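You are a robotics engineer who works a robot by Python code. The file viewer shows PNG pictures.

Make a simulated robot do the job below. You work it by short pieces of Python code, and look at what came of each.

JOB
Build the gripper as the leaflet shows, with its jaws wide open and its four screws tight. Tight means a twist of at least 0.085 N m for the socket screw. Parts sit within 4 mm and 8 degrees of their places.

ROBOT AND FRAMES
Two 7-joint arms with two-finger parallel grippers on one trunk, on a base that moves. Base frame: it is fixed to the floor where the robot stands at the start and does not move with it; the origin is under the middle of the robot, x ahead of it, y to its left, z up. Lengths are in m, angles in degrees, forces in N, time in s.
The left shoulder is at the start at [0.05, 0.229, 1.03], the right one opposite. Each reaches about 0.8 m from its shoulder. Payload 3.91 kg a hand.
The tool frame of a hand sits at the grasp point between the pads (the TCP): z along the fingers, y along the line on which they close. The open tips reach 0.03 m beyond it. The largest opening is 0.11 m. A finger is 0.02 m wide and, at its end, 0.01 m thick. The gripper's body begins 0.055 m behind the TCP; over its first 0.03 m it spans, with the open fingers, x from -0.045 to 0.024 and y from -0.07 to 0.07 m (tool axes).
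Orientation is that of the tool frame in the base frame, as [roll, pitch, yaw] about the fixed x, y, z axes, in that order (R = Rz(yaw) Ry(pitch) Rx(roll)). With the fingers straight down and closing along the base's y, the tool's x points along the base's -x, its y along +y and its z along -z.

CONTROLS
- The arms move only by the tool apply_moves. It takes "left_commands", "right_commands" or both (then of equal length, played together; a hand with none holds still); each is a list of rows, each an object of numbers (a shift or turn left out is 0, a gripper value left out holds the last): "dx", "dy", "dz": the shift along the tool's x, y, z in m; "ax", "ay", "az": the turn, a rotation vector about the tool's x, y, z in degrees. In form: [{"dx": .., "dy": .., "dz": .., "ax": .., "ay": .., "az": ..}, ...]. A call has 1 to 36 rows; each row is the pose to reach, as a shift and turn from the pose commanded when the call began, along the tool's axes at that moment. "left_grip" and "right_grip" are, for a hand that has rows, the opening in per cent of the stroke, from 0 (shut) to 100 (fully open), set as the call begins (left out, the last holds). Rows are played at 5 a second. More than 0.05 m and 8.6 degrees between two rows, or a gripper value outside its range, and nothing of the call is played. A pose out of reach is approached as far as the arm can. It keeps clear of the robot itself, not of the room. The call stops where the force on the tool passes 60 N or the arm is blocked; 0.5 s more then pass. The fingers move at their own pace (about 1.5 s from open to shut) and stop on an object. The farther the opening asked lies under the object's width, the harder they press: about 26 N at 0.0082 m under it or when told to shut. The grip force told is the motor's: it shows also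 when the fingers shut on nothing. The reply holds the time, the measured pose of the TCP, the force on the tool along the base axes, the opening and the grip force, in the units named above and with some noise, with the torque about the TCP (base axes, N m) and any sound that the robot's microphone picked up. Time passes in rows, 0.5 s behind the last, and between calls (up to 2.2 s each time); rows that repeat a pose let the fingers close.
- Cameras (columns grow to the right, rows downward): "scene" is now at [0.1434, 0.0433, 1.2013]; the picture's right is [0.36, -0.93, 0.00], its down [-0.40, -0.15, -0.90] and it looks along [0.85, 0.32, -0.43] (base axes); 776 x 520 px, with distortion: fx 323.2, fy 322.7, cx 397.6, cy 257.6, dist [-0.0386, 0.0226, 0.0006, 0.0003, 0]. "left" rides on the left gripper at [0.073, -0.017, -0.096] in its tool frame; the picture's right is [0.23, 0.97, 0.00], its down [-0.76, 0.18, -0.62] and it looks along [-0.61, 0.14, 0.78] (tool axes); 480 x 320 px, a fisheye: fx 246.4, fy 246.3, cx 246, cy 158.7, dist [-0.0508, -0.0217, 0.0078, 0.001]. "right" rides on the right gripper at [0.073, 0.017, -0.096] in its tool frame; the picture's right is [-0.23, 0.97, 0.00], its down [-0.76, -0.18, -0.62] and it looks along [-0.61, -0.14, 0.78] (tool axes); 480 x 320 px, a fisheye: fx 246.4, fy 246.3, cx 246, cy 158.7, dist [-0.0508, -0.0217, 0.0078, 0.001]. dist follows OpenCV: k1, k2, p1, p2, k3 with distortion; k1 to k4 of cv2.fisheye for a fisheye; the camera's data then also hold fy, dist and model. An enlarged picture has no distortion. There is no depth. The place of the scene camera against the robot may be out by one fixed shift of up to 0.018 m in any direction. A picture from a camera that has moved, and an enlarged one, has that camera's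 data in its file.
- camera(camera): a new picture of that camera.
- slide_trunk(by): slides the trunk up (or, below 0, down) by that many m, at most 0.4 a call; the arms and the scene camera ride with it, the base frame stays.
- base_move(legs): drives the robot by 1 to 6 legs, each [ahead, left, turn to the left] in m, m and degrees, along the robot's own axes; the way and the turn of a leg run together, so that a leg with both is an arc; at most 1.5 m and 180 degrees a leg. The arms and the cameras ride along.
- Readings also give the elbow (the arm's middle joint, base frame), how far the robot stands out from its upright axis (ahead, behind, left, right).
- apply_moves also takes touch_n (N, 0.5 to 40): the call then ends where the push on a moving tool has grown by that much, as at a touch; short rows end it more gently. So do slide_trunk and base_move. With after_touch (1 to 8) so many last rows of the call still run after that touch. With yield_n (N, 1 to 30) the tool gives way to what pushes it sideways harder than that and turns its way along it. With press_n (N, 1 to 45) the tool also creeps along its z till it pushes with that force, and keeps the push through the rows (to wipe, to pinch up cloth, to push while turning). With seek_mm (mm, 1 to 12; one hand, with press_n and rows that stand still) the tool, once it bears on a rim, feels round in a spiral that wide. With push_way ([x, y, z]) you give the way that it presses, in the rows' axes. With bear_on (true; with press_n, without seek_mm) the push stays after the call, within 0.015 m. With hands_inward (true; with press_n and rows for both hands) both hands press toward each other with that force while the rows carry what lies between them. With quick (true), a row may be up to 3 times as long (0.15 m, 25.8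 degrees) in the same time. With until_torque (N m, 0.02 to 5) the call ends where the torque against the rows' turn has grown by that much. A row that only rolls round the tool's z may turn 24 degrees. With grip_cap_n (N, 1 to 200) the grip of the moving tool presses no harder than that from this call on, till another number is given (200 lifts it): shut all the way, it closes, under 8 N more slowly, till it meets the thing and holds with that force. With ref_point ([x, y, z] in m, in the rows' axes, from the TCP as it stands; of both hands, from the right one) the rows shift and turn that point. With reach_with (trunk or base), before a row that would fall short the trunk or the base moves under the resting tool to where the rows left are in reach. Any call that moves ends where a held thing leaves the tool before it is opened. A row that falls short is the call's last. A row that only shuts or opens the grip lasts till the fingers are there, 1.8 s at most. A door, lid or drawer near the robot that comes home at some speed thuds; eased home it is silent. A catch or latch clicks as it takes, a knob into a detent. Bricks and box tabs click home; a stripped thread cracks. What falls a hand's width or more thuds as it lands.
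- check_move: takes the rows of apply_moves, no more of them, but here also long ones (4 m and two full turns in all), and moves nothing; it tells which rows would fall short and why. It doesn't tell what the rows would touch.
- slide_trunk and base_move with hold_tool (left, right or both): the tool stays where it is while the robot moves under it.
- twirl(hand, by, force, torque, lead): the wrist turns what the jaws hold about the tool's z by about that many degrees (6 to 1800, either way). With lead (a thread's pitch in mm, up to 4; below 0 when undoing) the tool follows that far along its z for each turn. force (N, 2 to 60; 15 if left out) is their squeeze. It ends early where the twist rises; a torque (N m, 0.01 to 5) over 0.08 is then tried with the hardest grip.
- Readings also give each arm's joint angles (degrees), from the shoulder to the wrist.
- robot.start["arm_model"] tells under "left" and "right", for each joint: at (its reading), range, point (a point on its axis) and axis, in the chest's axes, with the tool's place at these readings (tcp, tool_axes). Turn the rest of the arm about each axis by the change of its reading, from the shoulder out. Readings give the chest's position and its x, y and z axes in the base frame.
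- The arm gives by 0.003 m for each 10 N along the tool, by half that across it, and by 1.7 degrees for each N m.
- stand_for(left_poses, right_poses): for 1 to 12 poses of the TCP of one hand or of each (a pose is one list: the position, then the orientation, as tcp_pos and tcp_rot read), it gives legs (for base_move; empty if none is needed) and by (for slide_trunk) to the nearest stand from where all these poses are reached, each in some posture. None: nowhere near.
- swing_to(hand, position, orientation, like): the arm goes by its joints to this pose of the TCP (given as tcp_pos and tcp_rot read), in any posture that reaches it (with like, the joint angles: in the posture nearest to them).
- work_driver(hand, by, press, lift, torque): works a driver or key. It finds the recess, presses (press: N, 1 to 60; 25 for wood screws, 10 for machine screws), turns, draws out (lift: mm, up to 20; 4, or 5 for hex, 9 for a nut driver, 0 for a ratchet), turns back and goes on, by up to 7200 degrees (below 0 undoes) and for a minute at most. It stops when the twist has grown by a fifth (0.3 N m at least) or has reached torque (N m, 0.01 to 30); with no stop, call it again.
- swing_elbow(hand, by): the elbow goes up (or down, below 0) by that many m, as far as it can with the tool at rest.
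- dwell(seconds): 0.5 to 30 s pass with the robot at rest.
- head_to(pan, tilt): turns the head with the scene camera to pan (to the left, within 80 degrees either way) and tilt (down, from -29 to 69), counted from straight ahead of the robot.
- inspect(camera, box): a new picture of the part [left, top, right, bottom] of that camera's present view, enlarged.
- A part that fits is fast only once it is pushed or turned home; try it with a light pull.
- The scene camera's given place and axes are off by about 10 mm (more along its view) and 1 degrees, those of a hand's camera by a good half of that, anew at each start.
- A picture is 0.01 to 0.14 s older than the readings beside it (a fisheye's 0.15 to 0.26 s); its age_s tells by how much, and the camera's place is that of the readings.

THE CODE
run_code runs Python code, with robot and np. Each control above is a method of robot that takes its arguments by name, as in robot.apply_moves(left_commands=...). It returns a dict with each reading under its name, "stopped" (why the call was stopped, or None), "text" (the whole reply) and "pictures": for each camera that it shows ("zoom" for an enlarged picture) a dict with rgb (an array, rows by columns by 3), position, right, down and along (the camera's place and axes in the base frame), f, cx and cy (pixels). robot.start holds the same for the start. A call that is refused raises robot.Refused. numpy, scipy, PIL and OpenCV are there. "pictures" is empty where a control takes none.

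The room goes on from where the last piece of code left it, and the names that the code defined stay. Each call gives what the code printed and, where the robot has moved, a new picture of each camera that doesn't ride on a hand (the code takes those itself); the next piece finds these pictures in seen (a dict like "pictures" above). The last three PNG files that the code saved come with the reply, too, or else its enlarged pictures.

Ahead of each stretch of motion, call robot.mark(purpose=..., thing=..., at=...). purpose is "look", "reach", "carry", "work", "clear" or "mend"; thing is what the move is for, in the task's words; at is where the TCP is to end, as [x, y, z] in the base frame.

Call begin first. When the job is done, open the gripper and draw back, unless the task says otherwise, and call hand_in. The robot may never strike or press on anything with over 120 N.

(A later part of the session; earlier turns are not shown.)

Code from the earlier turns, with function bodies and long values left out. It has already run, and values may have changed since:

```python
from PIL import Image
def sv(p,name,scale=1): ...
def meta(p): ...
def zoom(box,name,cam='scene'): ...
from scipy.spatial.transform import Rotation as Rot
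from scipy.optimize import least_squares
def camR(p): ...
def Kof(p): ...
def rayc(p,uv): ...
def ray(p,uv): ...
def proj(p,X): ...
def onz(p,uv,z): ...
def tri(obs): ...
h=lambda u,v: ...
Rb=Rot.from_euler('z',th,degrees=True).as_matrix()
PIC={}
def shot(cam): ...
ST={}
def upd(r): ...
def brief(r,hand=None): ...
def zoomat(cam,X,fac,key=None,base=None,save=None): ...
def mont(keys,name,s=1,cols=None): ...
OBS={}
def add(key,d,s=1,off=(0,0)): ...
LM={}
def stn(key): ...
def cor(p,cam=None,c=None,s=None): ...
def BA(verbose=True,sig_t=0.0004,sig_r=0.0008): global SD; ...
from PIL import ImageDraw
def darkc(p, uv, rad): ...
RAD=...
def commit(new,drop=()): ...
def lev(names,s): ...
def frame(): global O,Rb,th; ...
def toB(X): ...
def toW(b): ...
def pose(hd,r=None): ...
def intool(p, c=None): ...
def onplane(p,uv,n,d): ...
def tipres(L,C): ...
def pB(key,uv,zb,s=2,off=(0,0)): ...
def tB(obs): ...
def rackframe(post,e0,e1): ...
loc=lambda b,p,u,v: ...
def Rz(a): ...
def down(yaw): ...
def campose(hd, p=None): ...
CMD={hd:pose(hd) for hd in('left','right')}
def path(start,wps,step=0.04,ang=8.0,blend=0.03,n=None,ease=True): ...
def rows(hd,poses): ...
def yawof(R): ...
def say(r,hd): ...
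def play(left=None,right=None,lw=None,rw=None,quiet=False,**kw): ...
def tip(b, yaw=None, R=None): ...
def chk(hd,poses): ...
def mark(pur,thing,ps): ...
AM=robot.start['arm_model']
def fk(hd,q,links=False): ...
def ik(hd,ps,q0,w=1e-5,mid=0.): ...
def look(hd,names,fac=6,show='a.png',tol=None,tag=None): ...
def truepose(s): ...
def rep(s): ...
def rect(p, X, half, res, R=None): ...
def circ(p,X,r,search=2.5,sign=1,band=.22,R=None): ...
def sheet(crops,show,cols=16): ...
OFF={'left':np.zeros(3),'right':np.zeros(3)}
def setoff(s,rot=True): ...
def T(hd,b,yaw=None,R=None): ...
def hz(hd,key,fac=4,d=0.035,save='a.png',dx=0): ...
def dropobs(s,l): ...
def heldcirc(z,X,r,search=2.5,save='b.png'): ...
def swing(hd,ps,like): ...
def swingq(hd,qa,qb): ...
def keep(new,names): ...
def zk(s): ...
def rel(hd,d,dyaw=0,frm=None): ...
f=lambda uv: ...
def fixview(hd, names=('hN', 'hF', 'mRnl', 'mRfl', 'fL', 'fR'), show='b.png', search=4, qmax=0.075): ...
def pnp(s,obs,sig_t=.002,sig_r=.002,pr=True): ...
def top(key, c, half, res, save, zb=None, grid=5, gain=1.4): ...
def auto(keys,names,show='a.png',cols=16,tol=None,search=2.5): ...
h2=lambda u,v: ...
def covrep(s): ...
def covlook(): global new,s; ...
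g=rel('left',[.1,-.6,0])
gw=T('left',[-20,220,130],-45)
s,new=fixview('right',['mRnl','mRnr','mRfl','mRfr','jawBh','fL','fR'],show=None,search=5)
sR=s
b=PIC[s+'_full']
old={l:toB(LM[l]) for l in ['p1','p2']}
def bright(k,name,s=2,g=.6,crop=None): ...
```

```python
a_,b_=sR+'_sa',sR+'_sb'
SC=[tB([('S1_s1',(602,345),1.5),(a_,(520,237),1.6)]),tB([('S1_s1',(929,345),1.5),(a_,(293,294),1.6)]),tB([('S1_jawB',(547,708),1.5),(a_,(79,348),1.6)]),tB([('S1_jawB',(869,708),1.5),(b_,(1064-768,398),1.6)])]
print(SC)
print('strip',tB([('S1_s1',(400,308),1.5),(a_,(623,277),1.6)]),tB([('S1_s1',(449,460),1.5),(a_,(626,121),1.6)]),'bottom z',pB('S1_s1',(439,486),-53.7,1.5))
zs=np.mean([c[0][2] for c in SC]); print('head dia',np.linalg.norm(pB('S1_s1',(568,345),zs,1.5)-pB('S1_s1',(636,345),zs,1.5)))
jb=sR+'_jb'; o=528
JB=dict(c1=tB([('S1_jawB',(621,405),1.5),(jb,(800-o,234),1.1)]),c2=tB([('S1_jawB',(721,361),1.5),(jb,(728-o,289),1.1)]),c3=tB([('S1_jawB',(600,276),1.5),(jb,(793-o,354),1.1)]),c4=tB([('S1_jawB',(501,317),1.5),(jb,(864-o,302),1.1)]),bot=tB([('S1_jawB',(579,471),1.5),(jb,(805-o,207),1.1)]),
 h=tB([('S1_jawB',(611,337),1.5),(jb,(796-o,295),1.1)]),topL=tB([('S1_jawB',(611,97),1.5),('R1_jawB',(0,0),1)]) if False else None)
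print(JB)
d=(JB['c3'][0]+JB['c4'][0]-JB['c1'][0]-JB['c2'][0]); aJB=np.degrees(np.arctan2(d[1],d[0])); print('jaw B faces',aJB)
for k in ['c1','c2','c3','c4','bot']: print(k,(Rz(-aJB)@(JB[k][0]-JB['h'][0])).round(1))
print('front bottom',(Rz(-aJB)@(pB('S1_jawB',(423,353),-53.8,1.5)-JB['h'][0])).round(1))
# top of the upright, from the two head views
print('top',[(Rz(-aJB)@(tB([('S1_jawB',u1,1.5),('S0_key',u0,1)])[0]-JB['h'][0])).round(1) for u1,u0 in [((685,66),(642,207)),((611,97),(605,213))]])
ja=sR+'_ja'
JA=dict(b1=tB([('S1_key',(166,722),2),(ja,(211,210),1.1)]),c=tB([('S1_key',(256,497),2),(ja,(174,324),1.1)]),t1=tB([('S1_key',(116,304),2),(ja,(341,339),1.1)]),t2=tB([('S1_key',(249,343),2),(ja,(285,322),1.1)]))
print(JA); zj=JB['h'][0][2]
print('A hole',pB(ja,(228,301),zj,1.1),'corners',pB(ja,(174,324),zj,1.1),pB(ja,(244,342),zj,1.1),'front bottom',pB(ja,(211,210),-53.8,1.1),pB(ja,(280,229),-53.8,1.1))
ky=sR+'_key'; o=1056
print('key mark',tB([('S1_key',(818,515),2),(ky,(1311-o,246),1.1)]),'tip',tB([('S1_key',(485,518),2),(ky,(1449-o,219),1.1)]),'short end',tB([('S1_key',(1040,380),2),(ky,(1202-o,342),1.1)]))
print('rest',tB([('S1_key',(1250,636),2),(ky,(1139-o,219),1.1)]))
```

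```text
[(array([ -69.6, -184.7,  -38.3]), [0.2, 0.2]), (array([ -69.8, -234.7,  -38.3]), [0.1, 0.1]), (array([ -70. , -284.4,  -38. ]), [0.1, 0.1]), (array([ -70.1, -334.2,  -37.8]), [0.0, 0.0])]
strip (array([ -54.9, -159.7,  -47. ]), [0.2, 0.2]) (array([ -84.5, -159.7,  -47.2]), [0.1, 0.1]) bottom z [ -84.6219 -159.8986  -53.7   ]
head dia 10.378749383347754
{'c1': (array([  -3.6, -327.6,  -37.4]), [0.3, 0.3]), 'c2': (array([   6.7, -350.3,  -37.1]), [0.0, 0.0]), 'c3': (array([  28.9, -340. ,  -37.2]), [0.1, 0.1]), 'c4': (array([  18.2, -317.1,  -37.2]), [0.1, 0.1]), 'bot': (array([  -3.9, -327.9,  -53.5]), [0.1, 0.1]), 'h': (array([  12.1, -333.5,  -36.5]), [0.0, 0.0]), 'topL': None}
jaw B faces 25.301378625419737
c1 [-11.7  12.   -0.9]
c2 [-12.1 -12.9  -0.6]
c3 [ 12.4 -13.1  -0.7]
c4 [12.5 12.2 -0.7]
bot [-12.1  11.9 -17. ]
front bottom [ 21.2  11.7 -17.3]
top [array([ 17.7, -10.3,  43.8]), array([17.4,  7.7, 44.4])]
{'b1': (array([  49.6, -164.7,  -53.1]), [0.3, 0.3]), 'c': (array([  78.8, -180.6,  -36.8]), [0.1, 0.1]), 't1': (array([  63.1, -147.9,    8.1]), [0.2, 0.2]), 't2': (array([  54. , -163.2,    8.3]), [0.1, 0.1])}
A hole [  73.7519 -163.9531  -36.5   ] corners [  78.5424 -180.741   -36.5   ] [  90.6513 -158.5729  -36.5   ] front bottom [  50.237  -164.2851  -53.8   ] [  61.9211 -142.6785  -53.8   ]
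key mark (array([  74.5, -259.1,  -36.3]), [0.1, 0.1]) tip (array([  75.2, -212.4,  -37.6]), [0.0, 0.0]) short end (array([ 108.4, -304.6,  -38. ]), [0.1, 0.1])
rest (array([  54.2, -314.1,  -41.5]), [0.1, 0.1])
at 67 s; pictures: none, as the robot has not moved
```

```python
for i,c in enumerate(SC): LM['s%d'%(i+1)]=toW([c[0][0],c[0][1],-38.1]); RAD['s%d'%(i+1)]=.0028
LM['jawAh']=toW([73.75,-163.95,-36.8]); RAD['jawAh']=RAD['jawBh']=.0033
OFF['right']=Rb@np.array([.8,1.0,-.6])/1000
b1=toB(LM['s1']); mark('reach','first screw',tip([b1[0],b1[1],-42.6],0))
g=T('right',[b1[0],b1[1],-30],0)
r=play(right=path(CMD['right'],[T('right',[b1[0],b1[1],10],0),g],blend=.03)+[g],rw=24)
s,new=fixview('right',['mRnl','mRnr','mRfl','jawBh','jawAh','fR','fL']); pnp(s,new,sig_t=.0015,sig_r=.0015); rep(s)
z=hz('right',s,6,0.036,None); bright(z,'c.png',2,.5)
top(s+'_z',b1,9,.025,'a.png',grid=1,gain=3)
```

```text
t=68.8 right tip=[ -68.5 -183.3  -29.5] yaw=0.1 z=[ 0.002  0.002 -1.   ] F=[0.3 0.7 0.5] T=[ 0.009 -0.003  0.03 ] w=23.7 g=0.1 q=[ 108   48 -109  115   99  -80   64] stop=None
    ["right joints allow a turn about the tool's z of: [110.0, -230.0]"]
pnp R26 {'mRnl': 0.4, 'mRnr': 0.4, 'jawBh': 0.6, 'fR': 0.2, 'fL': 0.1} [-0.02 -0.02  0.13] [ 0.5 -0.   2.3]
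R26 tip true [ -68.3  -183.56  -27.23] yaw 0.14 z [ 0.0039 -0.001  -1.    ] | cam [ -68.8  -183.48  -29.58] | read [ -68.52 -183.32  -29.47] | cmd [ -70.4 -185.7  -29.4]
at 69 s; pictures: scene, b.png, c.png, a.png
```

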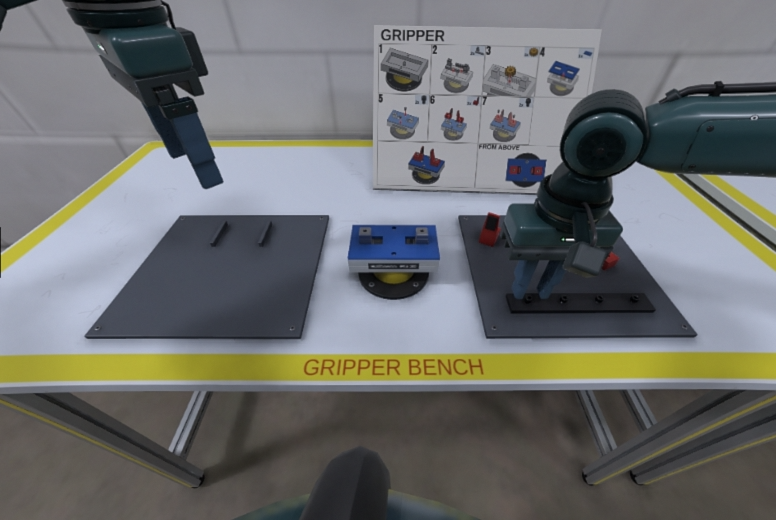

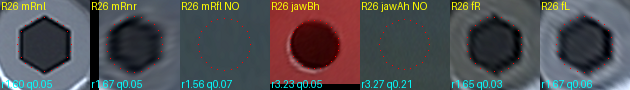

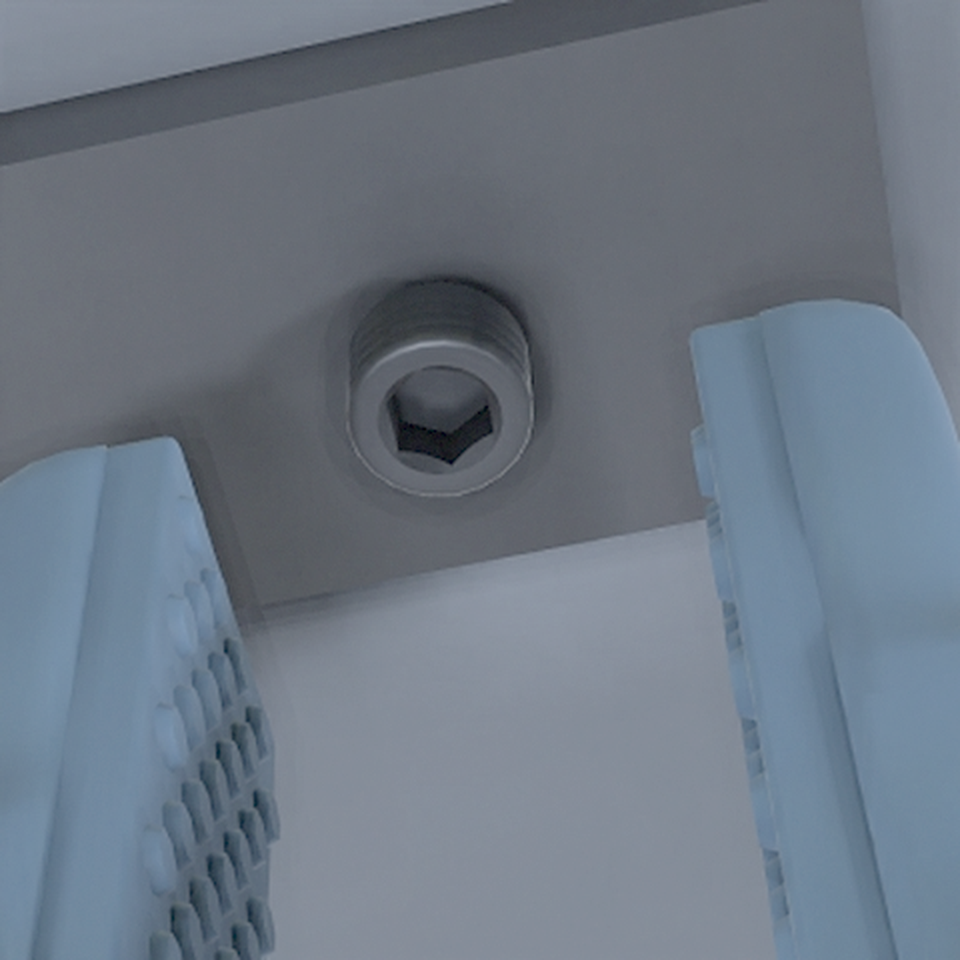

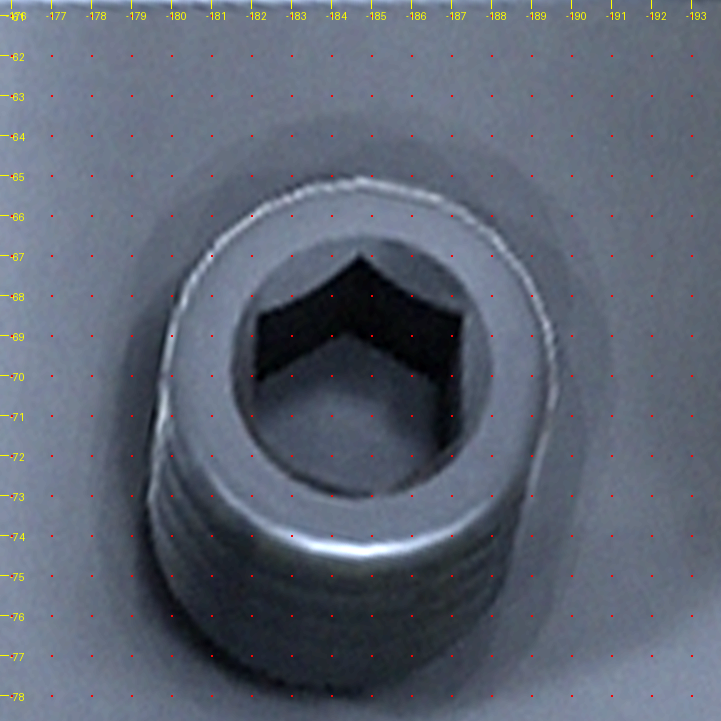

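```python
commit(new)
g=rel('right',[-1.4,-1.1,-14.3]); r=play(right=[rel('right',[-1.4,-1.1,-6]),rel('right',[-1.4,-1.1,-12]),g,g])
s,new=fixview('right',['mRnl','mRnr','jawBh','fR','fL'],show=None); commit(new)
def reBA(verbose=True):
    extra={l:toB(LM[l]) for l in LM if not any(m==l for _,m in OBS)}
    BA(sig_t=.001,sig_r=.0015,verbose=verbose); frame()
    for l in extra: LM[l]=toW(extra[l])
reBA(); rep('R26'); rep(s)
z=hz('right',s,6,0.03,None); bright(z,'c.png',1.5,.5)
Xc,rr,q,I=circ(cor(s+'_z'),LM['s1'],3.3,sign=1); print(toB(Xc),rr,q)
```

```text
t=70.0 right tip=[ -69.8 -184.7  -43.8] yaw=0.1 z=[ 0.002  0.002 -1.   ] F=[ 0.3 -0.5  0. ] T=[ 0.022 -0.028 -0.03 ] w=23.7 g=0.0 q=[ 106   49 -110  115   97  -79   64] stop=None
    ["right joints allow a turn about the tool's z of: [110.0, -230.0]"]
rms px 0.47 n=173 bad: []
scene rot deg [ 0.73  0.36 -0.23] t mm [ 1.3  1.8 -4.6  3.1 -7.7 -4.2] sd [0.07 0.08 0.07] [4.2 3.8 3.2 2.5 4.2 4.4]
left rot deg [-0.33  0.04  0.4 ] t mm [-4.3 -0.3 -1.9] sd [0.07 0.06 0.07] [0.3 0.3 0.9]
right rot deg [ 0.15  0.29 -0.03] t mm [-4.6 -6.3  4.3] sd [0.08 0.07 0.07] [0.3 0.3 0.9]
R26 tip true [ -68.23 -183.58  -27.36] yaw 0.12 z [ 0.0041 -0.0011 -1.    ] | cam [ -68.89 -183.61  -29.33] | read [ -68.61 -183.44  -29.21] | cmd [ -70.49 -185.82  -29.14]
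R27 tip true [ -70.35 -185.16  -44.7 ] yaw 0.12 z [ 0.0054  0.0008 -1.    ] | cam [ -69.39 -184.31  -44.32] | read [ -69.9  -184.8   -43.51] | cmd [ -71.89 -186.92  -43.44]
[ -69.7721 -184.7286  -38.1   ] 3.250268009869498 0.03567196590122347
at 70 s; pictures: scene, c.png
```

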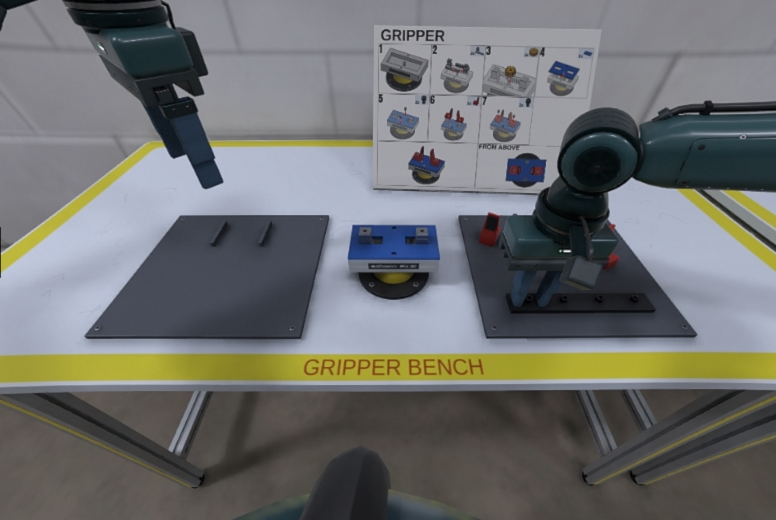

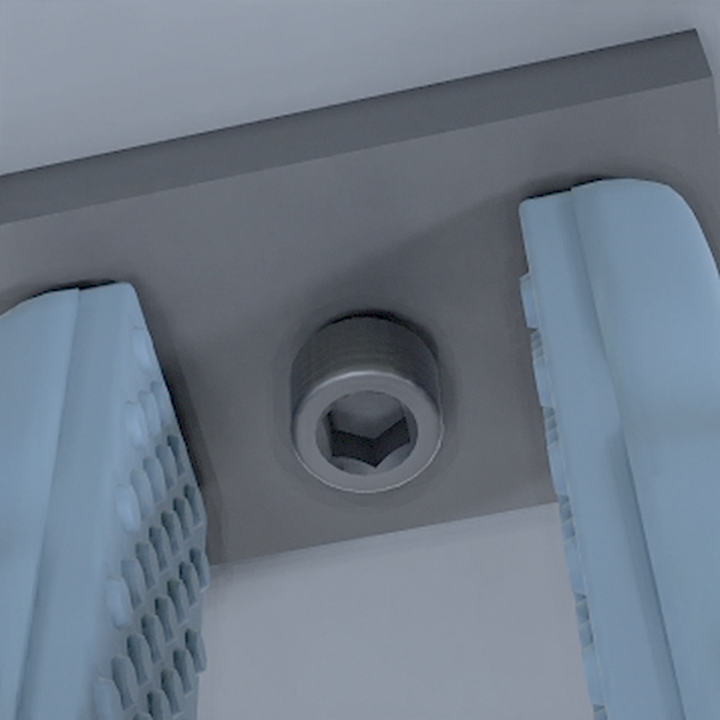

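```python
g=rel('right',[.6,.4,2.6]); r=play(right=[g,g],quiet=True)
r=play(right=[g],rw=0)
s,new=fixview('right',['mRnl','mRnr','jawBh','fR','fL'],show=None); pnp(s,new,sig_t=.0015,sig_r=.0015); rep(s)
z=hz('right',s,6,0.03,None); bright(z,'c.png',1.5,.5)
p,R=truepose(s); Xc,rr,q,I=circ(cor(s+'_z'),LM['s1'],3.25); print('head top in tool',R.T@(Xc-p)*1000,rr,q)
ob=auto(['S23_z'],['p1','p2'],show=None)
for l,uv in dict(bNL=(63,392),bNR=(607,393)).items(): ob[('S23_z',l)]=np.array(uv,float)
pnp('S23',ob,sig_t=.001,sig_r=.0005)
for x in(27.5,-27.5): Xc,rr,q,I=circ(cor('S23_z'),toW([x,0,4]),3.5); print('cover hole',toB(Xc),rr,q)
```

```text
t=71.3 right tip=[ -70.5 -185.2  -41.3] yaw=0.1 z=[ 0.002  0.002 -1.   ] F=[ 0.2 -1.  -0.1] T=[-0.     0.032  0.01 ] w=8.4 g=26.5 q=[ 107   49 -110  115   97  -79   64] stop=None
    ["right joints allow a turn about the tool's z of: [110.0, -230.0]"]
pnp R28 {'mRnl': 0.1, 'mRnr': 0.2, 'jawBh': 0.1, 'fR': 0.2, 'fL': 0.1} [-0. -0. -0.] [0.8 0.4 0.8]
R28 tip true [ -69.94 -185.51  -42.11] yaw 0.13 z [ 0.0044 -0.     -1.    ] | cam [ -70.81 -185.66  -42.9 ] | read [ -70.47 -185.24  -41.31] | cmd [ -71.29 -186.52  -40.84]
head top in tool [ 0.1188  0.2277 25.9919] 2.847508257432859 0.12264368136103658
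pnp S23 {'p1': 0.6, 'p2': 0.8, 'bNL': 0.5, 'bNR': 1.4} [-0. -0.  0.] [ 0.2 -0.1  0.1]
cover hole [28.5549 -0.3697  4.    ] 3.361604122197485 0.06122161840182475
cover hole [-26.5984  -0.16     4.    ] 3.4119710657883915 0.03997807120202968
at 71 s; pictures: scene, c.png
```

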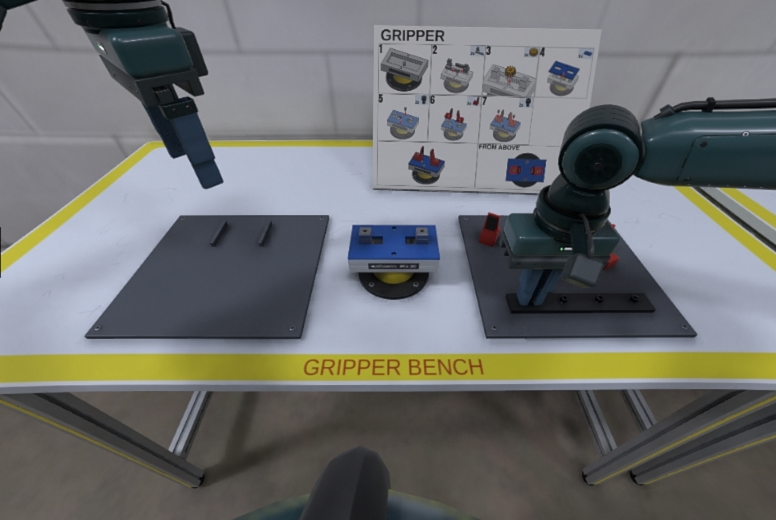

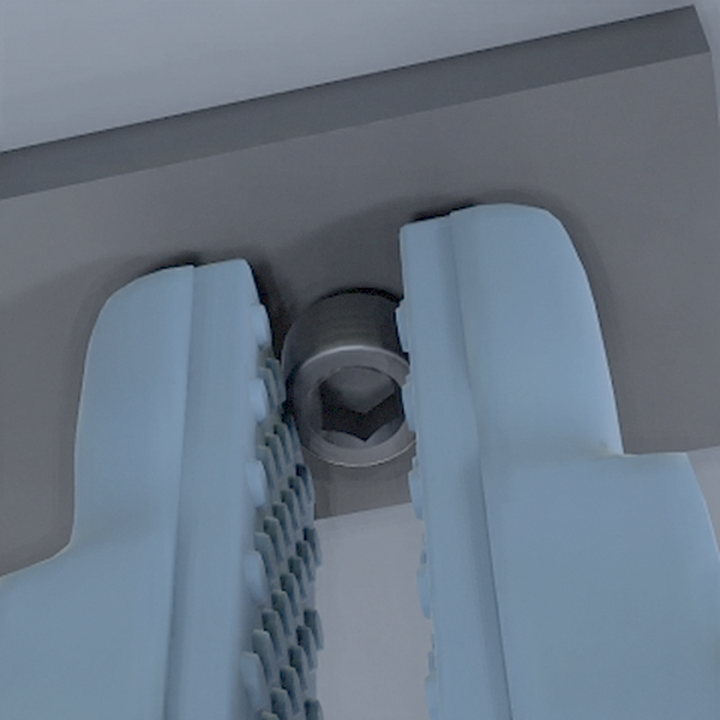

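```python
OFF['right']=Rb@np.array([1.3,1.2,-1.2])/1000
mark('carry','first screw',tip([27.4,0,11],0))
g=T('right',[27.4,0,19.5],0)
pth=path(CMD['right'],[rel('right',[0,0,60]),T('right',[0,-80,55],0),T('right',[27.4,0,48],0),g],blend=.025); chk('right',pth)
r=play(right=pth+[g,g])
LM['cF']=toW([27.2,-.3,4.6]); LM['cN']=toW([-27.8,-.25,4.6]); RAD['cF']=RAD['cN']=.0035
s,new=fixview('right',['p1','p2','fL','fR','mLnr','mLfr','mRnl','mRfl','cN']); newc={k:v for k,v in new.items() if k[1]!='cN'}; pnp(s,newc,sig_t=.0015,sig_r=.0015); rep(s)
z=hz('right',s,6,0.036,None); bright(z,'c.png',1.5,.6)
bright(zoomat('scene',toW([27,0,10]),12,'S24_z'),'d.png',1,.7)
```

```text
check: every row is in reach
t=73.8 right tip=[25.1  0.8 21.3] yaw=0.2 z=[ 0.002 -0.002 -1.   ] F=[-0.5 -0.2 -0.2] T=[-0.006  0.013 -0.01 ] w=8.4 g=26.3 q=[ 106   10 -102   75  108  -85   62] stop=None
    ["right joints allow a turn about the tool's z of: [130.0, -230.0]"]
pnp R29 {'p1': 0.2, 'p2': 0.2, 'mLfr': 0.3, 'mRnl': 0.5, 'mRfl': 0.3} [-0.06  0.01  0.06] [ 0.8  0.1 -0.1]
R29 tip true [25.75  0.42 19.2 ] yaw 0.16 z [ 0.0042 -0.0003 -1.    ] | cam [25.03  0.59 19.32] | read [25.07  0.75 21.29] | cmd [26.1 -1.2 20.7]
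at 74 s; pictures: scene, b.png, c.png, d.png
```

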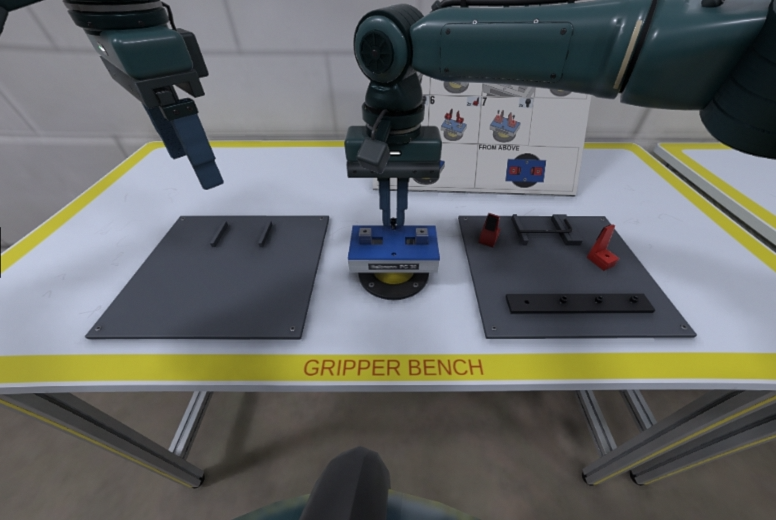

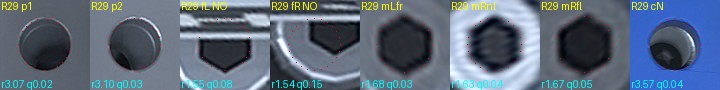

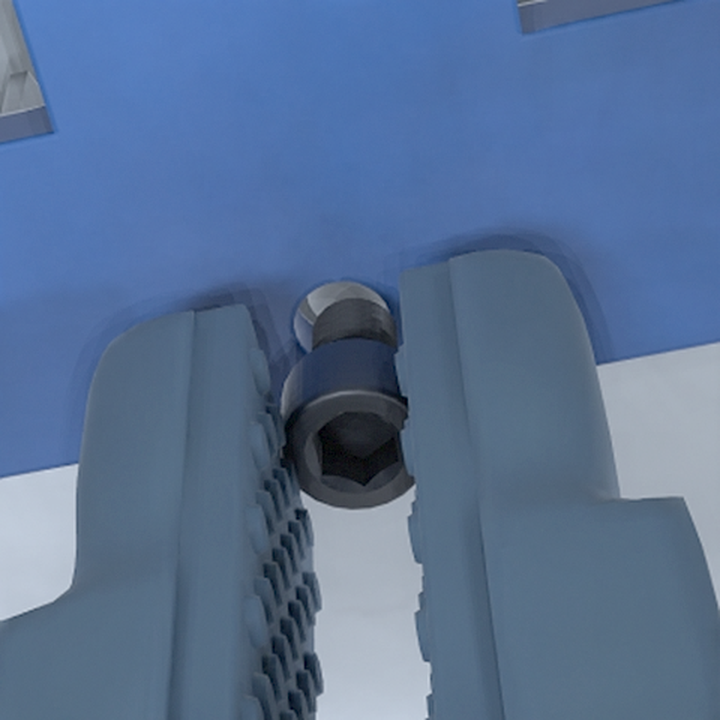

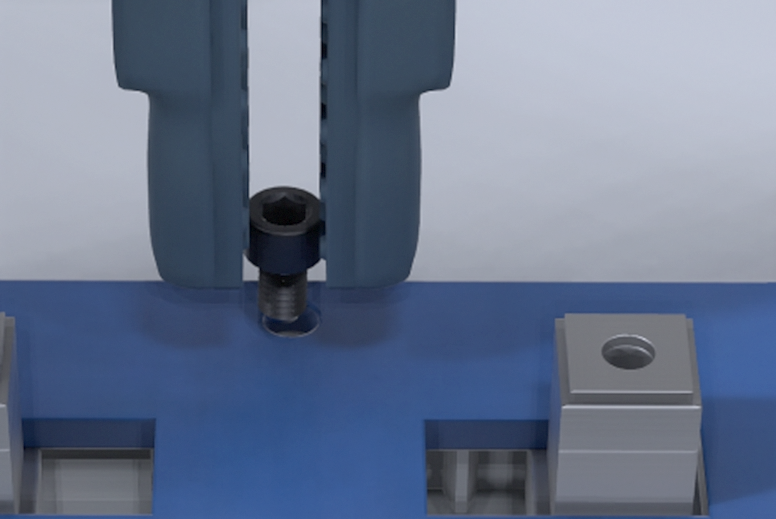

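```python
def circle3(c,ax,r,n=48):
    ax=np.array(ax,float); ax/=np.linalg.norm(ax); u=np.cross(ax,[0,1,0.01]); u/=np.linalg.norm(u); v=np.cross(ax,u); a=np.linspace(0,2*np.pi,n,endpoint=False)
    return np.array(c)+r*(np.cos(a)[:,None]*u+np.sin(a)[:,None]*v)
def overlay(key,sets,cen,half,out=600,g=.6):
    p=cor(key); uv=proj(p,cen); f=p['f']/((cen-p['position'])@camR(p))[2]*half/1000
    I=bright(key,None,1,g).transform((out,out),Image.EXTENT,(uv[0]+.5-f,uv[1]+.5-f,uv[0]+.5+f,uv[1]+.5+f),Image.BICUBIC); d=ImageDraw.Draw(I)
    for P,col in sets:
        for q in (proj(p,P)-uv+f)/(2*f)*out: d.ellipse([q[0]-1,q[1]-1,q[0]+1,q[1]+1],fill=col)
    return I
def side(ims,name):
    M=Image.new('RGB',(sum(i.width for i in ims),max(i.height for i in ims))); x=0
    for i in ims: M.paste(i,(x,0)); x+=i.width
    M.save(name)
def scenefix(key,X,names=('p1','p2','mRfl','mLfr','fL','fR'),fac=12):
    b=shot('scene'); st=stn(key); zoomat('scene',X,fac,key,b)
    for l in names: zoomat('scene',LM[l],10,st+'_'+l,b)
    ob=auto([st+'_'+l for l in names],names,show=None); pnp(st,ob,sig_t=.001,sig_r=.0005)
scenefix('S24_z',toW([27,0,10]))
print('cN',tri([(cor(k),v) for (k,l),v in new.items() if l=='cN']+[(cor('S23_z'),proj(cor('S23_z'),toW([-26.6,-.16,4])))]) [0]@np.eye(3)-O)
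cNb=toB(tri([(cor(k),v) for (k,l),v in new.items() if l=='cN']+[(cor('S23_z'),proj(cor('S23_z'),toW([-26.6,-.16,4])))])[0]); print(cNb)
ht=tB([(s+'_z',(358,450),1.5),('S24_z',(285,209),1)]); print('head',ht)
def screwsets(head,ax,hole):
    return [(circle3(head,ax,.0049),(255,0,0)),(circle3(head+ax*.006,ax,.005),(255,255,0)),(circle3(head+ax*.0157,ax,.0028),(0,255,0)),(circle3(hole,[0,0,1],.0035),(0,255,255))]
p,R=truepose(s); head=p+R@np.array([.12,.23,26])/1000; print('model head',toB(head),'tip',toB(head+.0157*R[:,2]))
sets=screwsets(head,R[:,2],LM['cF']); side([overlay(k,sets,head+.009*R[:,2],14) for k in(s+'_z','S24_z')],'a.png')
```

```text
pnp S24 {'p1': 0.7, 'p2': 0.9, 'mRfl': 0.6, 'mLfr': 0.2, 'fL': 0.4, 'fR': 0.9} [-0.01 -0.01 -0.01] [ 0.2 -0.2 -0.1]
cN [-0.0264 -0.0089  0.0052]
[-27.8284  -0.1523   5.1599]
head (array([26.6,  0.3, 22.1]), [0.1, 0.1])
model head [25.6152  0.6483 23.2025] tip [25.6817  0.6441  7.5026]
at 74 s; pictures: a.png
```

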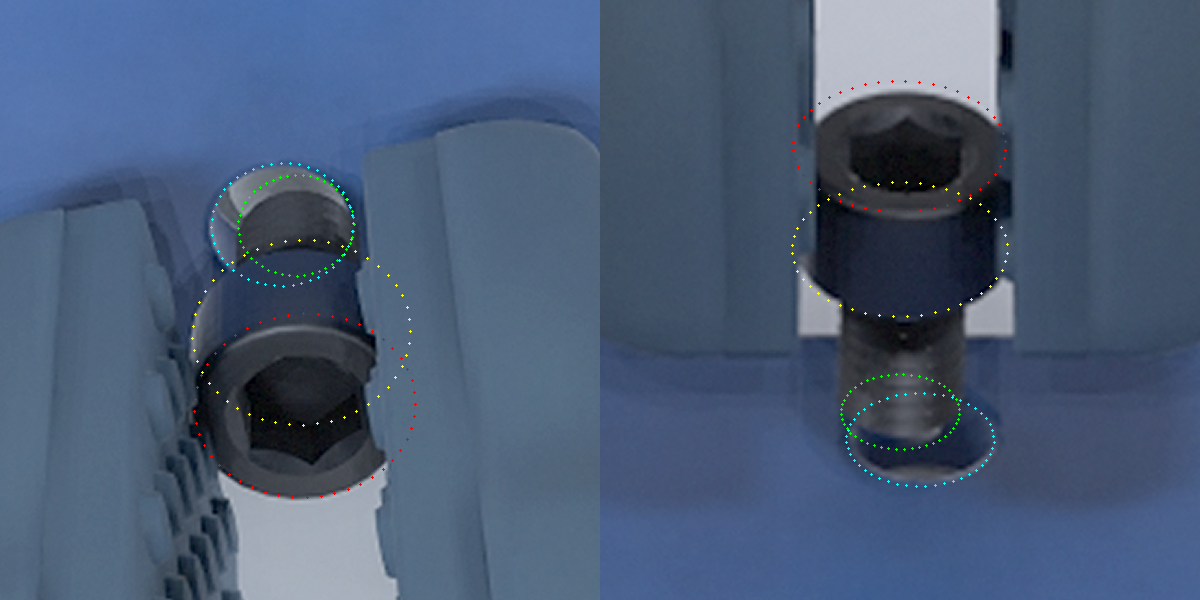

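```python
LM['cF']=toW([27.2,-.3,5]); LM['cN']=toW([-27.8,-.2,5])
r=play(right=[rel('right',[1.3,-.8,d]) for d in(-.5,-1.5,-3,-4.5,-6,-7.2,-8.4,-9.4)],touch_n=3)
LMS=['p1','p2','mLfr','mRnl','mRfl','mLnr','cN']
s,new=fixview('right',LMS,show=None); pnp(s,new,sig_t=.0015,sig_r=.0015); rep(s)
z=hz('right',s,6,0.036,None); scenefix('S25_z',toW([27,0,10]))
p,R=truepose(s); head=p+R@np.array([-.4,0,26.5])/1000; print('model head',toB(head),'tip',toB(head+.0157*R[:,2]))
sets=screwsets(head,R[:,2],LM['cF']); side([overlay(k,sets,head+.009*R[:,2],14) for k in(s+'_z','S25_z')],'a.png')
```

```text
t=75.6 right tip=[27.9  0.6 12.3] yaw=0.2 z=[ 0.003  0.    -1.   ] F=[-0.1  3.2  0.6] T=[0.006 0.019 0.   ] w=8.4 g=26.1 q=[ 106   10 -104   75  108  -84   62] stop=None
    ["right joints allow a turn about the tool's z of: [130.0, -230.0]"]
pnp R30 {'p1': 0.1, 'p2': 0.3, 'mLfr': 0.1, 'mRnl': 0.5, 'mRfl': 0.2, 'cN': 0.3} [-0.04  0.01 -0.02] [ 0.2 -0.1 -0.1]
R30 tip true [28.3  -0.14 11.4 ] yaw 0.13 z [ 0.0043 -0.     -1.    ] | cam [28.23  0.12 11.52] | read [27.91  0.62 12.29] | cmd [27.4 -2.  11.3]
pnp S25 {'p1': 0.8, 'p2': 0.9, 'mRfl': 0.5, 'mLfr': 0.2, 'fL': 0.5, 'fR': 0.9} [-0.   -0.01 -0.01] [ 0.1 -0.2 -0.1]
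model head [28.6819 -0.1419 14.8994] tip [28.75   -0.142  -0.8004]
at 76 s; pictures: scene, a.png
```

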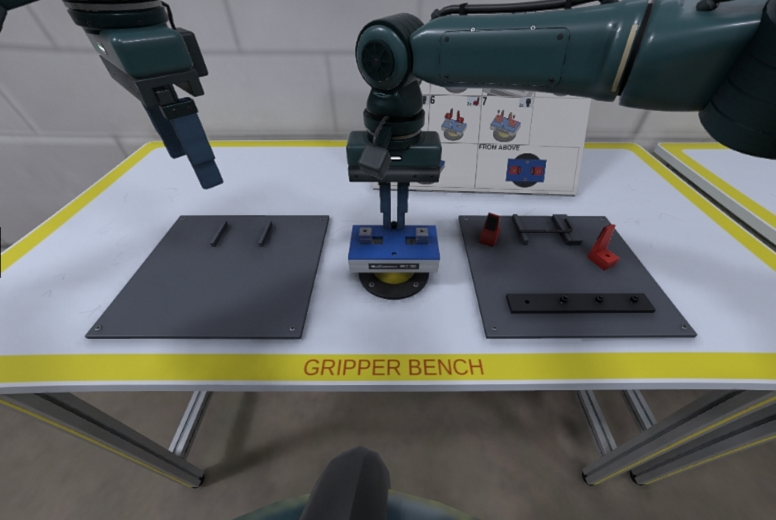

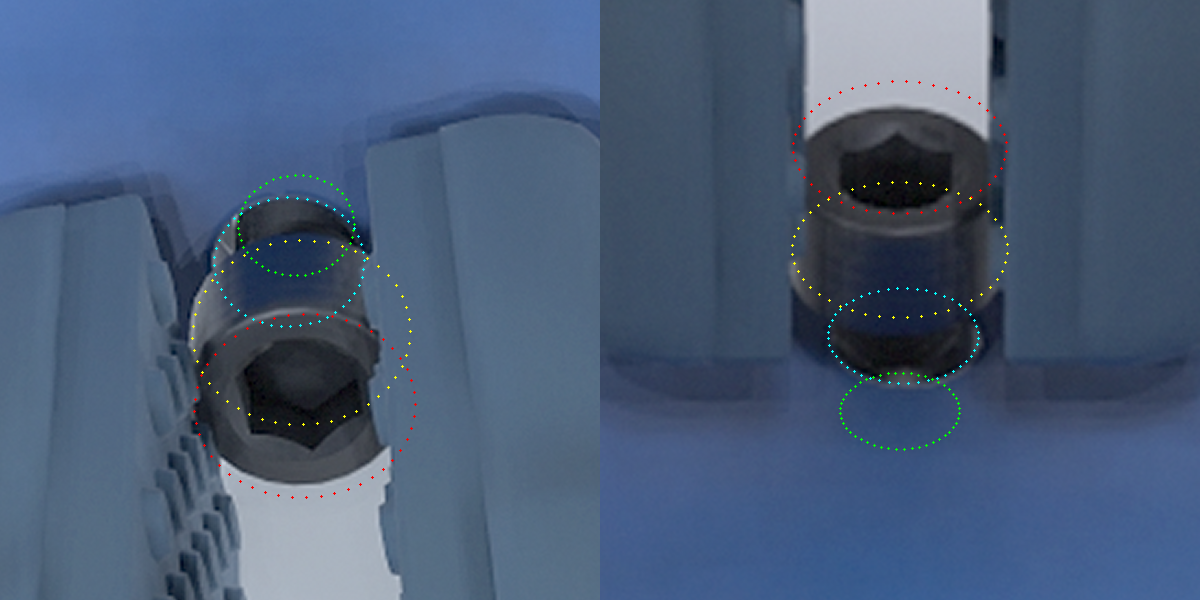

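```python
r=play(right=[rel('right',[-.8,.6,d]) for d in(0,-.4,-.8,-1.2,-1.2,-1.2)],touch_n=4)
s,new=fixview('right',LMS,show=None); pnp(s,new,sig_t=.0015,sig_r=.0015); rep(s)
z=hz('right',s,6,0.036,None); scenefix('S26_z',toW([27,0,10]))
p,R=truepose(s); head=p+R@np.array([-.0,0,26.5])/1000; print('model head',toB(head),'tip',toB(head+.0157*R[:,2]))
sets=screwsets(head,R[:,2],LM['cF']); side([overlay(k,sets,head+.009*R[:,2],14) for k in(s+'_z','S26_z')],'a.png')
```

```text
t=77.2 right tip=[27.8  0.8 12.2] yaw=0.1 z=[ 0.007  0.005 -1.   ] F=[ 0.  -0.2 -0.1] T=[0.016 0.016 0.01 ] w=8.4 g=25.5 q=[ 106   10 -104   75  108  -84   62] stop=stopped in row 5 (right hand): the force on the tool changed by as much as was asked; the commanded pose now lies on the row's line, as far along as the tool got
    ["right joints allow a turn about the tool's z of: [130.0, -230.0]", "stopped in row 5 (right hand): the force on the tool changed by as much as was asked; the commanded pose now lies on the row's line, as far along as the tool got"]
pnp R31 {'p1': 0.5, 'p2': 0.4, 'mLfr': 0.2, 'mRnl': 0.5, 'mRfl': 0.1, 'cN': 0.3} [-0.04  0.05 -0.01] [ 0.8 -0.8  0.2]
R31 tip true [27.92  0.17 10.71] yaw 0.12 z [ 0.0095  0.0021 -1.    ] | cam [27.57  1.19 10.63] | read [27.82  0.84 12.19] | cmd [27.82  0.84 12.19]
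pnp S26 {'p1': 0.8, 'p2': 1.1, 'mRfl': 0.6, 'mLfr': 0.2, 'fL': 0.5, 'fR': 0.9} [-0.   -0.01 -0.01] [ 0.1 -0.2 -0. ]
model head [27.8875  0.162  14.2121] tip [28.0361  0.1943 -1.4871]
at 77 s; pictures: scene, a.png
```

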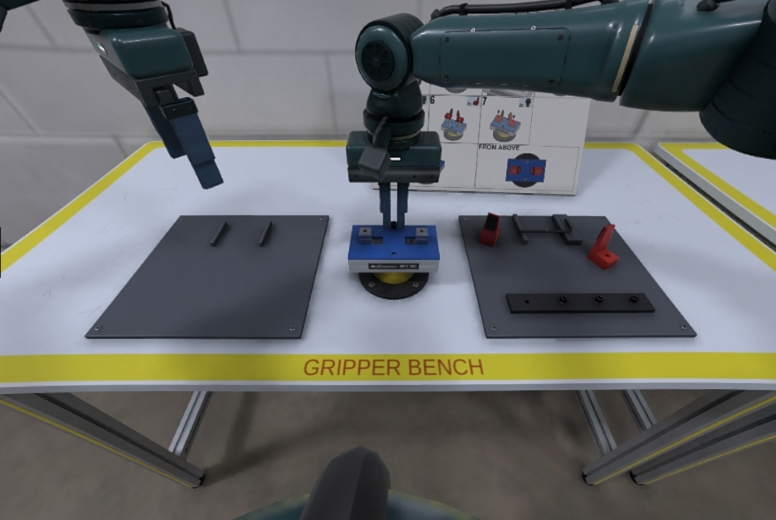

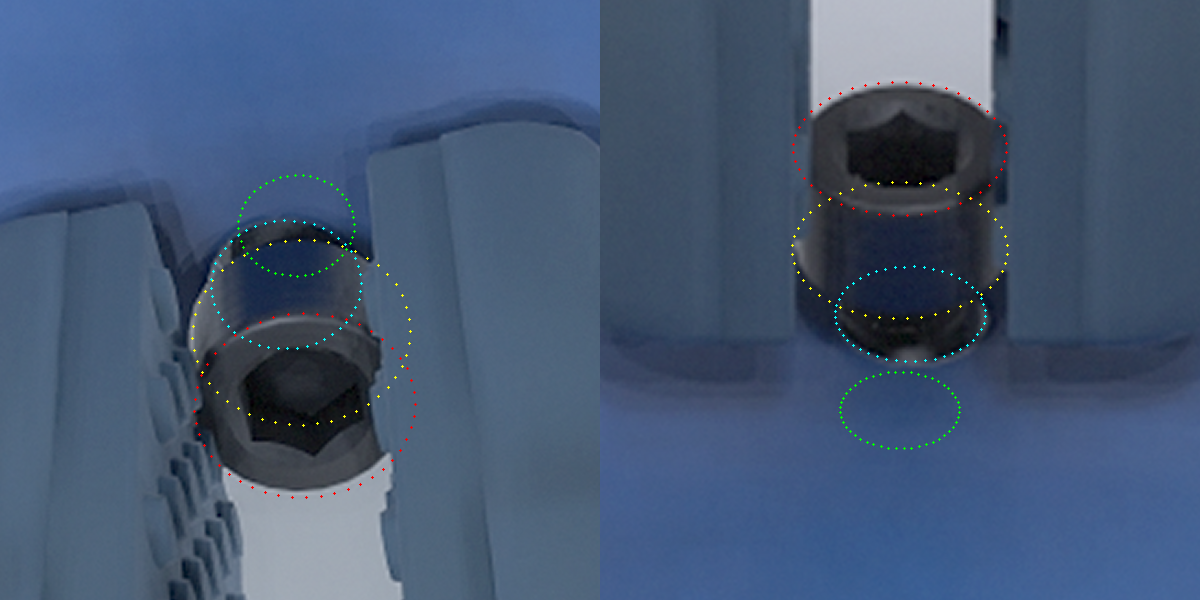

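```python
mark('work','first screw',tip([27.4,0,7.5],0))
r=upd(robot.twirl(hand='right',by=1800,lead=1.0,torque=0.15)); CMD['right']=pose('right'); say(r,'right'); print({k:v for k,v in r.items() if not k.startswith(('left','right','chest','text','pictures','trunk','stands','head','robot'))})
s,new=fixview('right',LMS,show=None); pnp(s,new,sig_t=.0015,sig_r=.0015); rep(s)
z=hz('right',s,6,0.036,None); scenefix('S27_z',toW([27,0,10]))
head=toW([27.4,0,11]); sets=screwsets(head,np.array([0,0,-1.]),LM['cF'])[:2]; side([overlay(k,sets,head,18) for k in(s+'_z','S27_z')],'a.png')
```

```text
t=138.4 right tip=[28.5  0.5  9.9] yaw=-108.8 z=[ 0.01   0.002 -1.   ] F=[ 0.4 -0.7  0. ] T=[-0.044 -0.006  0.   ] w=15.8 g=0.1 q=[  75    4  -57   75   65 -115  169] stop=None
    ['fingers rolled: 1190.0', 'strokes: 8']
{'stopped': None, 'clock': 138.4, 'fingers rolled': 1190.0, 'strokes': 8}
pnp R32 {'p2': 0.9, 'mRfl': 0.7, 'mLnr': 0.3, 'cN': 0.5} [-0.02 -0.06  0.02] [-0.5  0.4 -1. ]
R32 tip true [27.54  0.48  8.33] yaw -108.77 z [ 0.0082  0.0012 -1.    ] | cam [27.74  0.08  9.27] | read [28.45  0.46  9.89] | cmd [28.45  0.46  9.89]
pnp S27 {'p1': 0.7, 'p2': 0.9, 'mRfl': 0.6, 'mLfr': 0.2, 'fL': 0.4, 'fR': 0.9} [-0.01 -0.01 -0.  ] [ 0.2 -0.1 -0. ]
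at 138 s; pictures: scene, a.png
```

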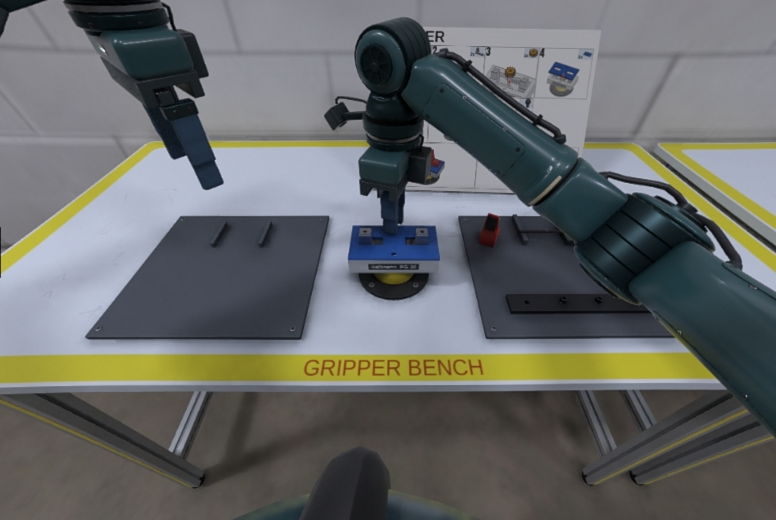

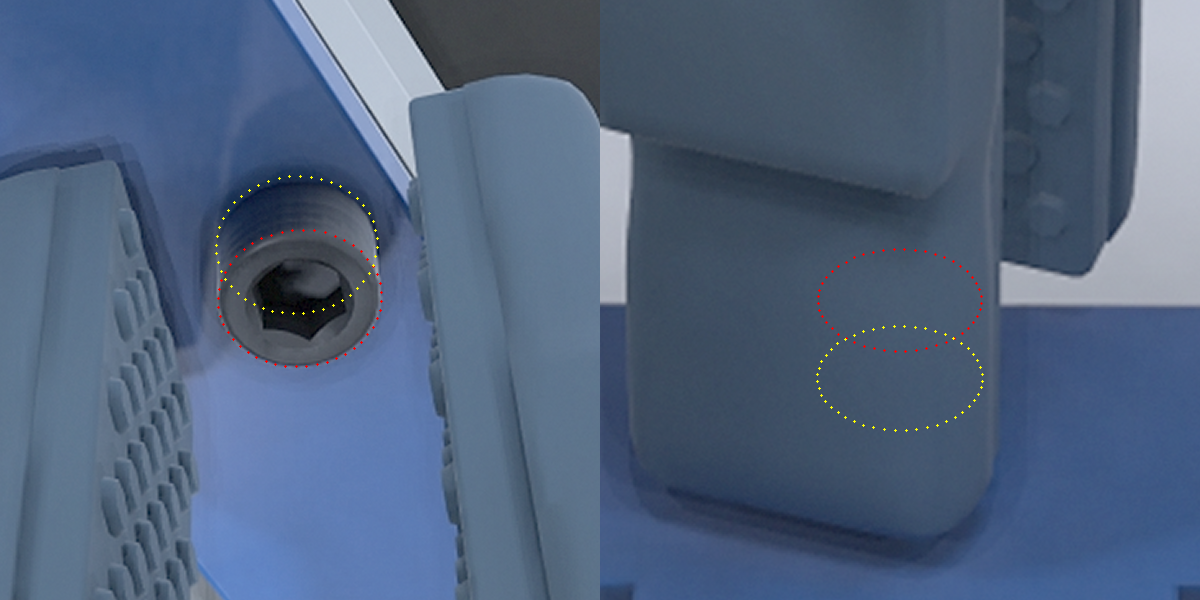

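```python
print(toB(ST['right_elbow']),ST['right_joint angles'],ST['chest position'])
r=upd(robot.twirl(hand='right',by=720,lead=1.0,torque=0.15)); CMD['right']=pose('right'); say(r,'right'); print(toB(ST['right_elbow']))
s,new=fixview('right',LMS,show=None); pnp(s,new,sig_t=.0015,sig_r=.0015); rep(s)
z=hz('right',s,6,0.036,None); scenefix('S28_z',toW([27,0,10]))
side([overlay(k,sets,head,18) for k in(s+'_z','S28_z')],'a.png')
```

```text
[-128.2122 -228.7653  107.8861] [75.1, 4.3, -56.7, 75.0, 64.7, -115.2, 168.8] [0.2162, 0.1541, 1.0379]
t=169.4 right tip=[27.1 -0.7  9.1] yaw=-54.8 z=[ 0.009  0.002 -1.   ] F=[0.3 0.1 0.3] T=[-0.025 -0.013  0.01 ] w=14.9 g=0.0 q=[  74    4  -55   75   63 -116  114] stop=the twist at the wrist rose to the torque asked for
    ['fingers rolled: 306.0', 'strokes: 4', 'stopped: the twist at the wrist rose to the torque asked for']
[-127.8035 -227.5312  104.2861]
pnp R33 {'p1': 0.7, 'p2': 0.9, 'mLfr': 0.5, 'mRnl': 0.3, 'cN': 1.0} [ 0.01  0.02 -0.06] [-0.5 -0.4 -0.8]
R33 tip true [27.73 -0.05  7.89] yaw -54.74 z [ 0.0103  0.0007 -0.9999] | cam [28.46  0.19  8.76] | read [27.1  -0.68  9.09] | cmd [27.1  -0.68  9.09]
pnp S28 {'p1': 0.6, 'p2': 0.9, 'mRfl': 0.6, 'mLfr': 0.2, 'fL': 0.4, 'fR': 0.9} [-0.01 -0.01 -0.  ] [ 0.2 -0.1 -0. ]
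at 169 s; pictures: scene, a.png
```

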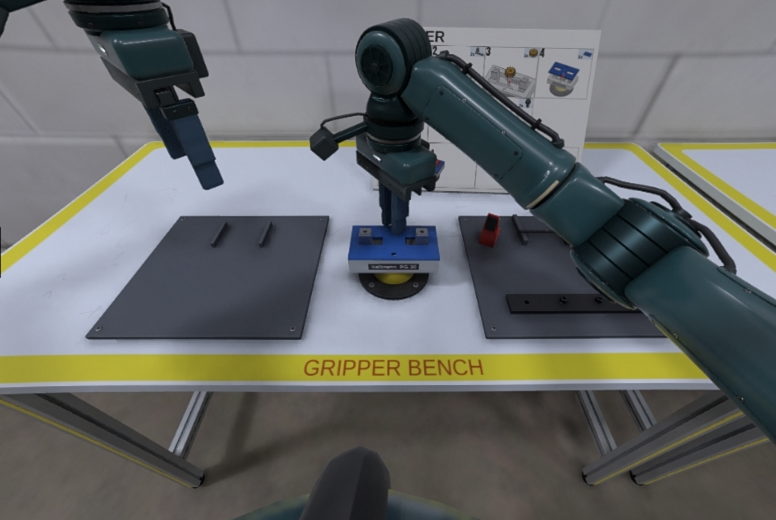

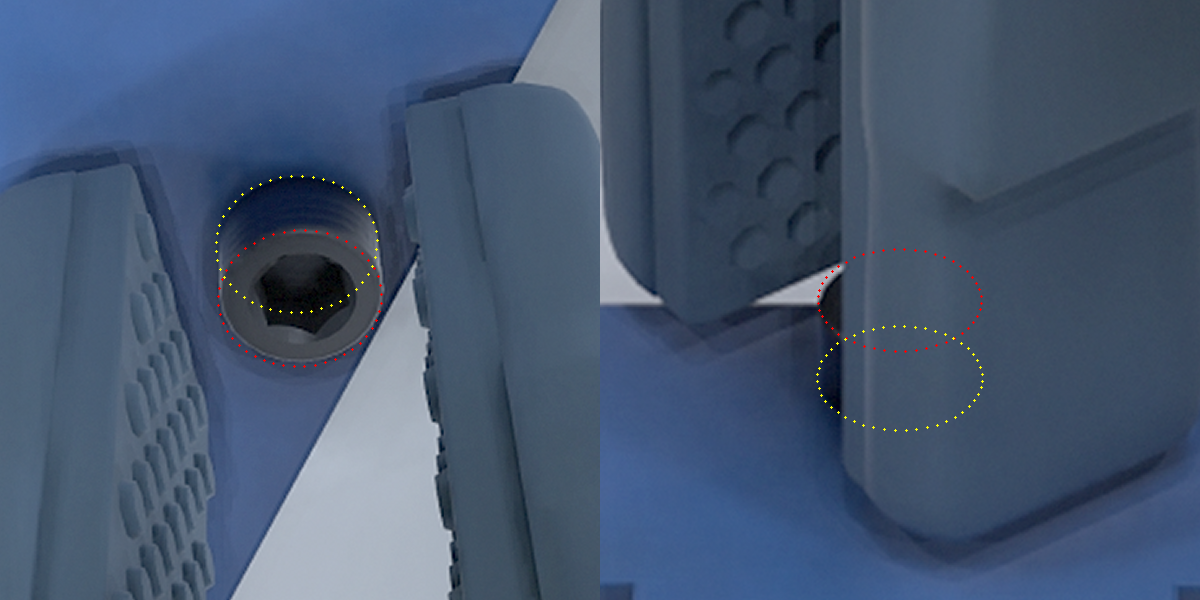

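```python
def lowest(hd,ps,q0):
    lo,hi=np.array(AM[hd]['range']).T; q0=np.clip(np.array(q0,float),lo+.5,hi-.5)
    def f(q):
        P,R=fk(hd,q); return np.r_[P-ps[0],0.2*Rot.from_matrix(ps[1].T@R).as_rotvec(),1e-3*(q[5]+115)]
    q=least_squares(f,q0,bounds=(lo,hi)).x; return q.round(),toB(fk(hd,q,True)[2][3]).round()
for b,y in (([-70,-235,-42],0),([-27.5,0,7],0),([12,-333,-50],25),([74,-164,-50],-30),([75,-240,-44],-90)):
    q,e=ik('right',tip(b,y),ST['right_joint angles']); print(b,'nearest',q.round(),toB(fk('right',q,True)[2][3]).round(),'lowest',lowest('right',tip(b,y),q))
```

```text
[-70, -235, -42] nearest [  57.   51.  -49.  115.   77. -111.   54.] [-251. -453.   76.] lowest (array([  52.,   48.,  -43.,  115.,   74., -115.,   53.]), array([-250., -443.,   56.]))
[-27.5, 0, 7] nearest [  75.    9.  -61.   90.   73. -115.   72.] [-129. -255.  105.] lowest (array([  75.,    9.,  -61.,   90.,   73., -115.,   72.]), array([-129., -255.,  105.]))
[12, -333, -50] nearest [  63.   54.  -53.   91.   74. -105.    5.] [-251. -462.   99.] lowest (array([  52.,   46.,  -33.,   91.,   62., -115.,    0.]), array([-245., -436.,   52.]))
[74, -164, -50] nearest [  70.   25.  -57.   76.   65. -108.   71.] [-157. -338.   88.] lowest (array([  63.,   20.,  -43.,   76.,   52., -115.,   66.]), array([-160., -313.,   54.]))
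[75, -240, -44] nearest [  65.   31.  -47.   76.   61. -111.  121.] [-177. -370.   76.] lowest (array([  62.,   28.,  -40.,   76.,   54., -115.,  118.]), array([-177., -357.,   60.]))
at 169 s; pictures: none, as the robot has not moved
```

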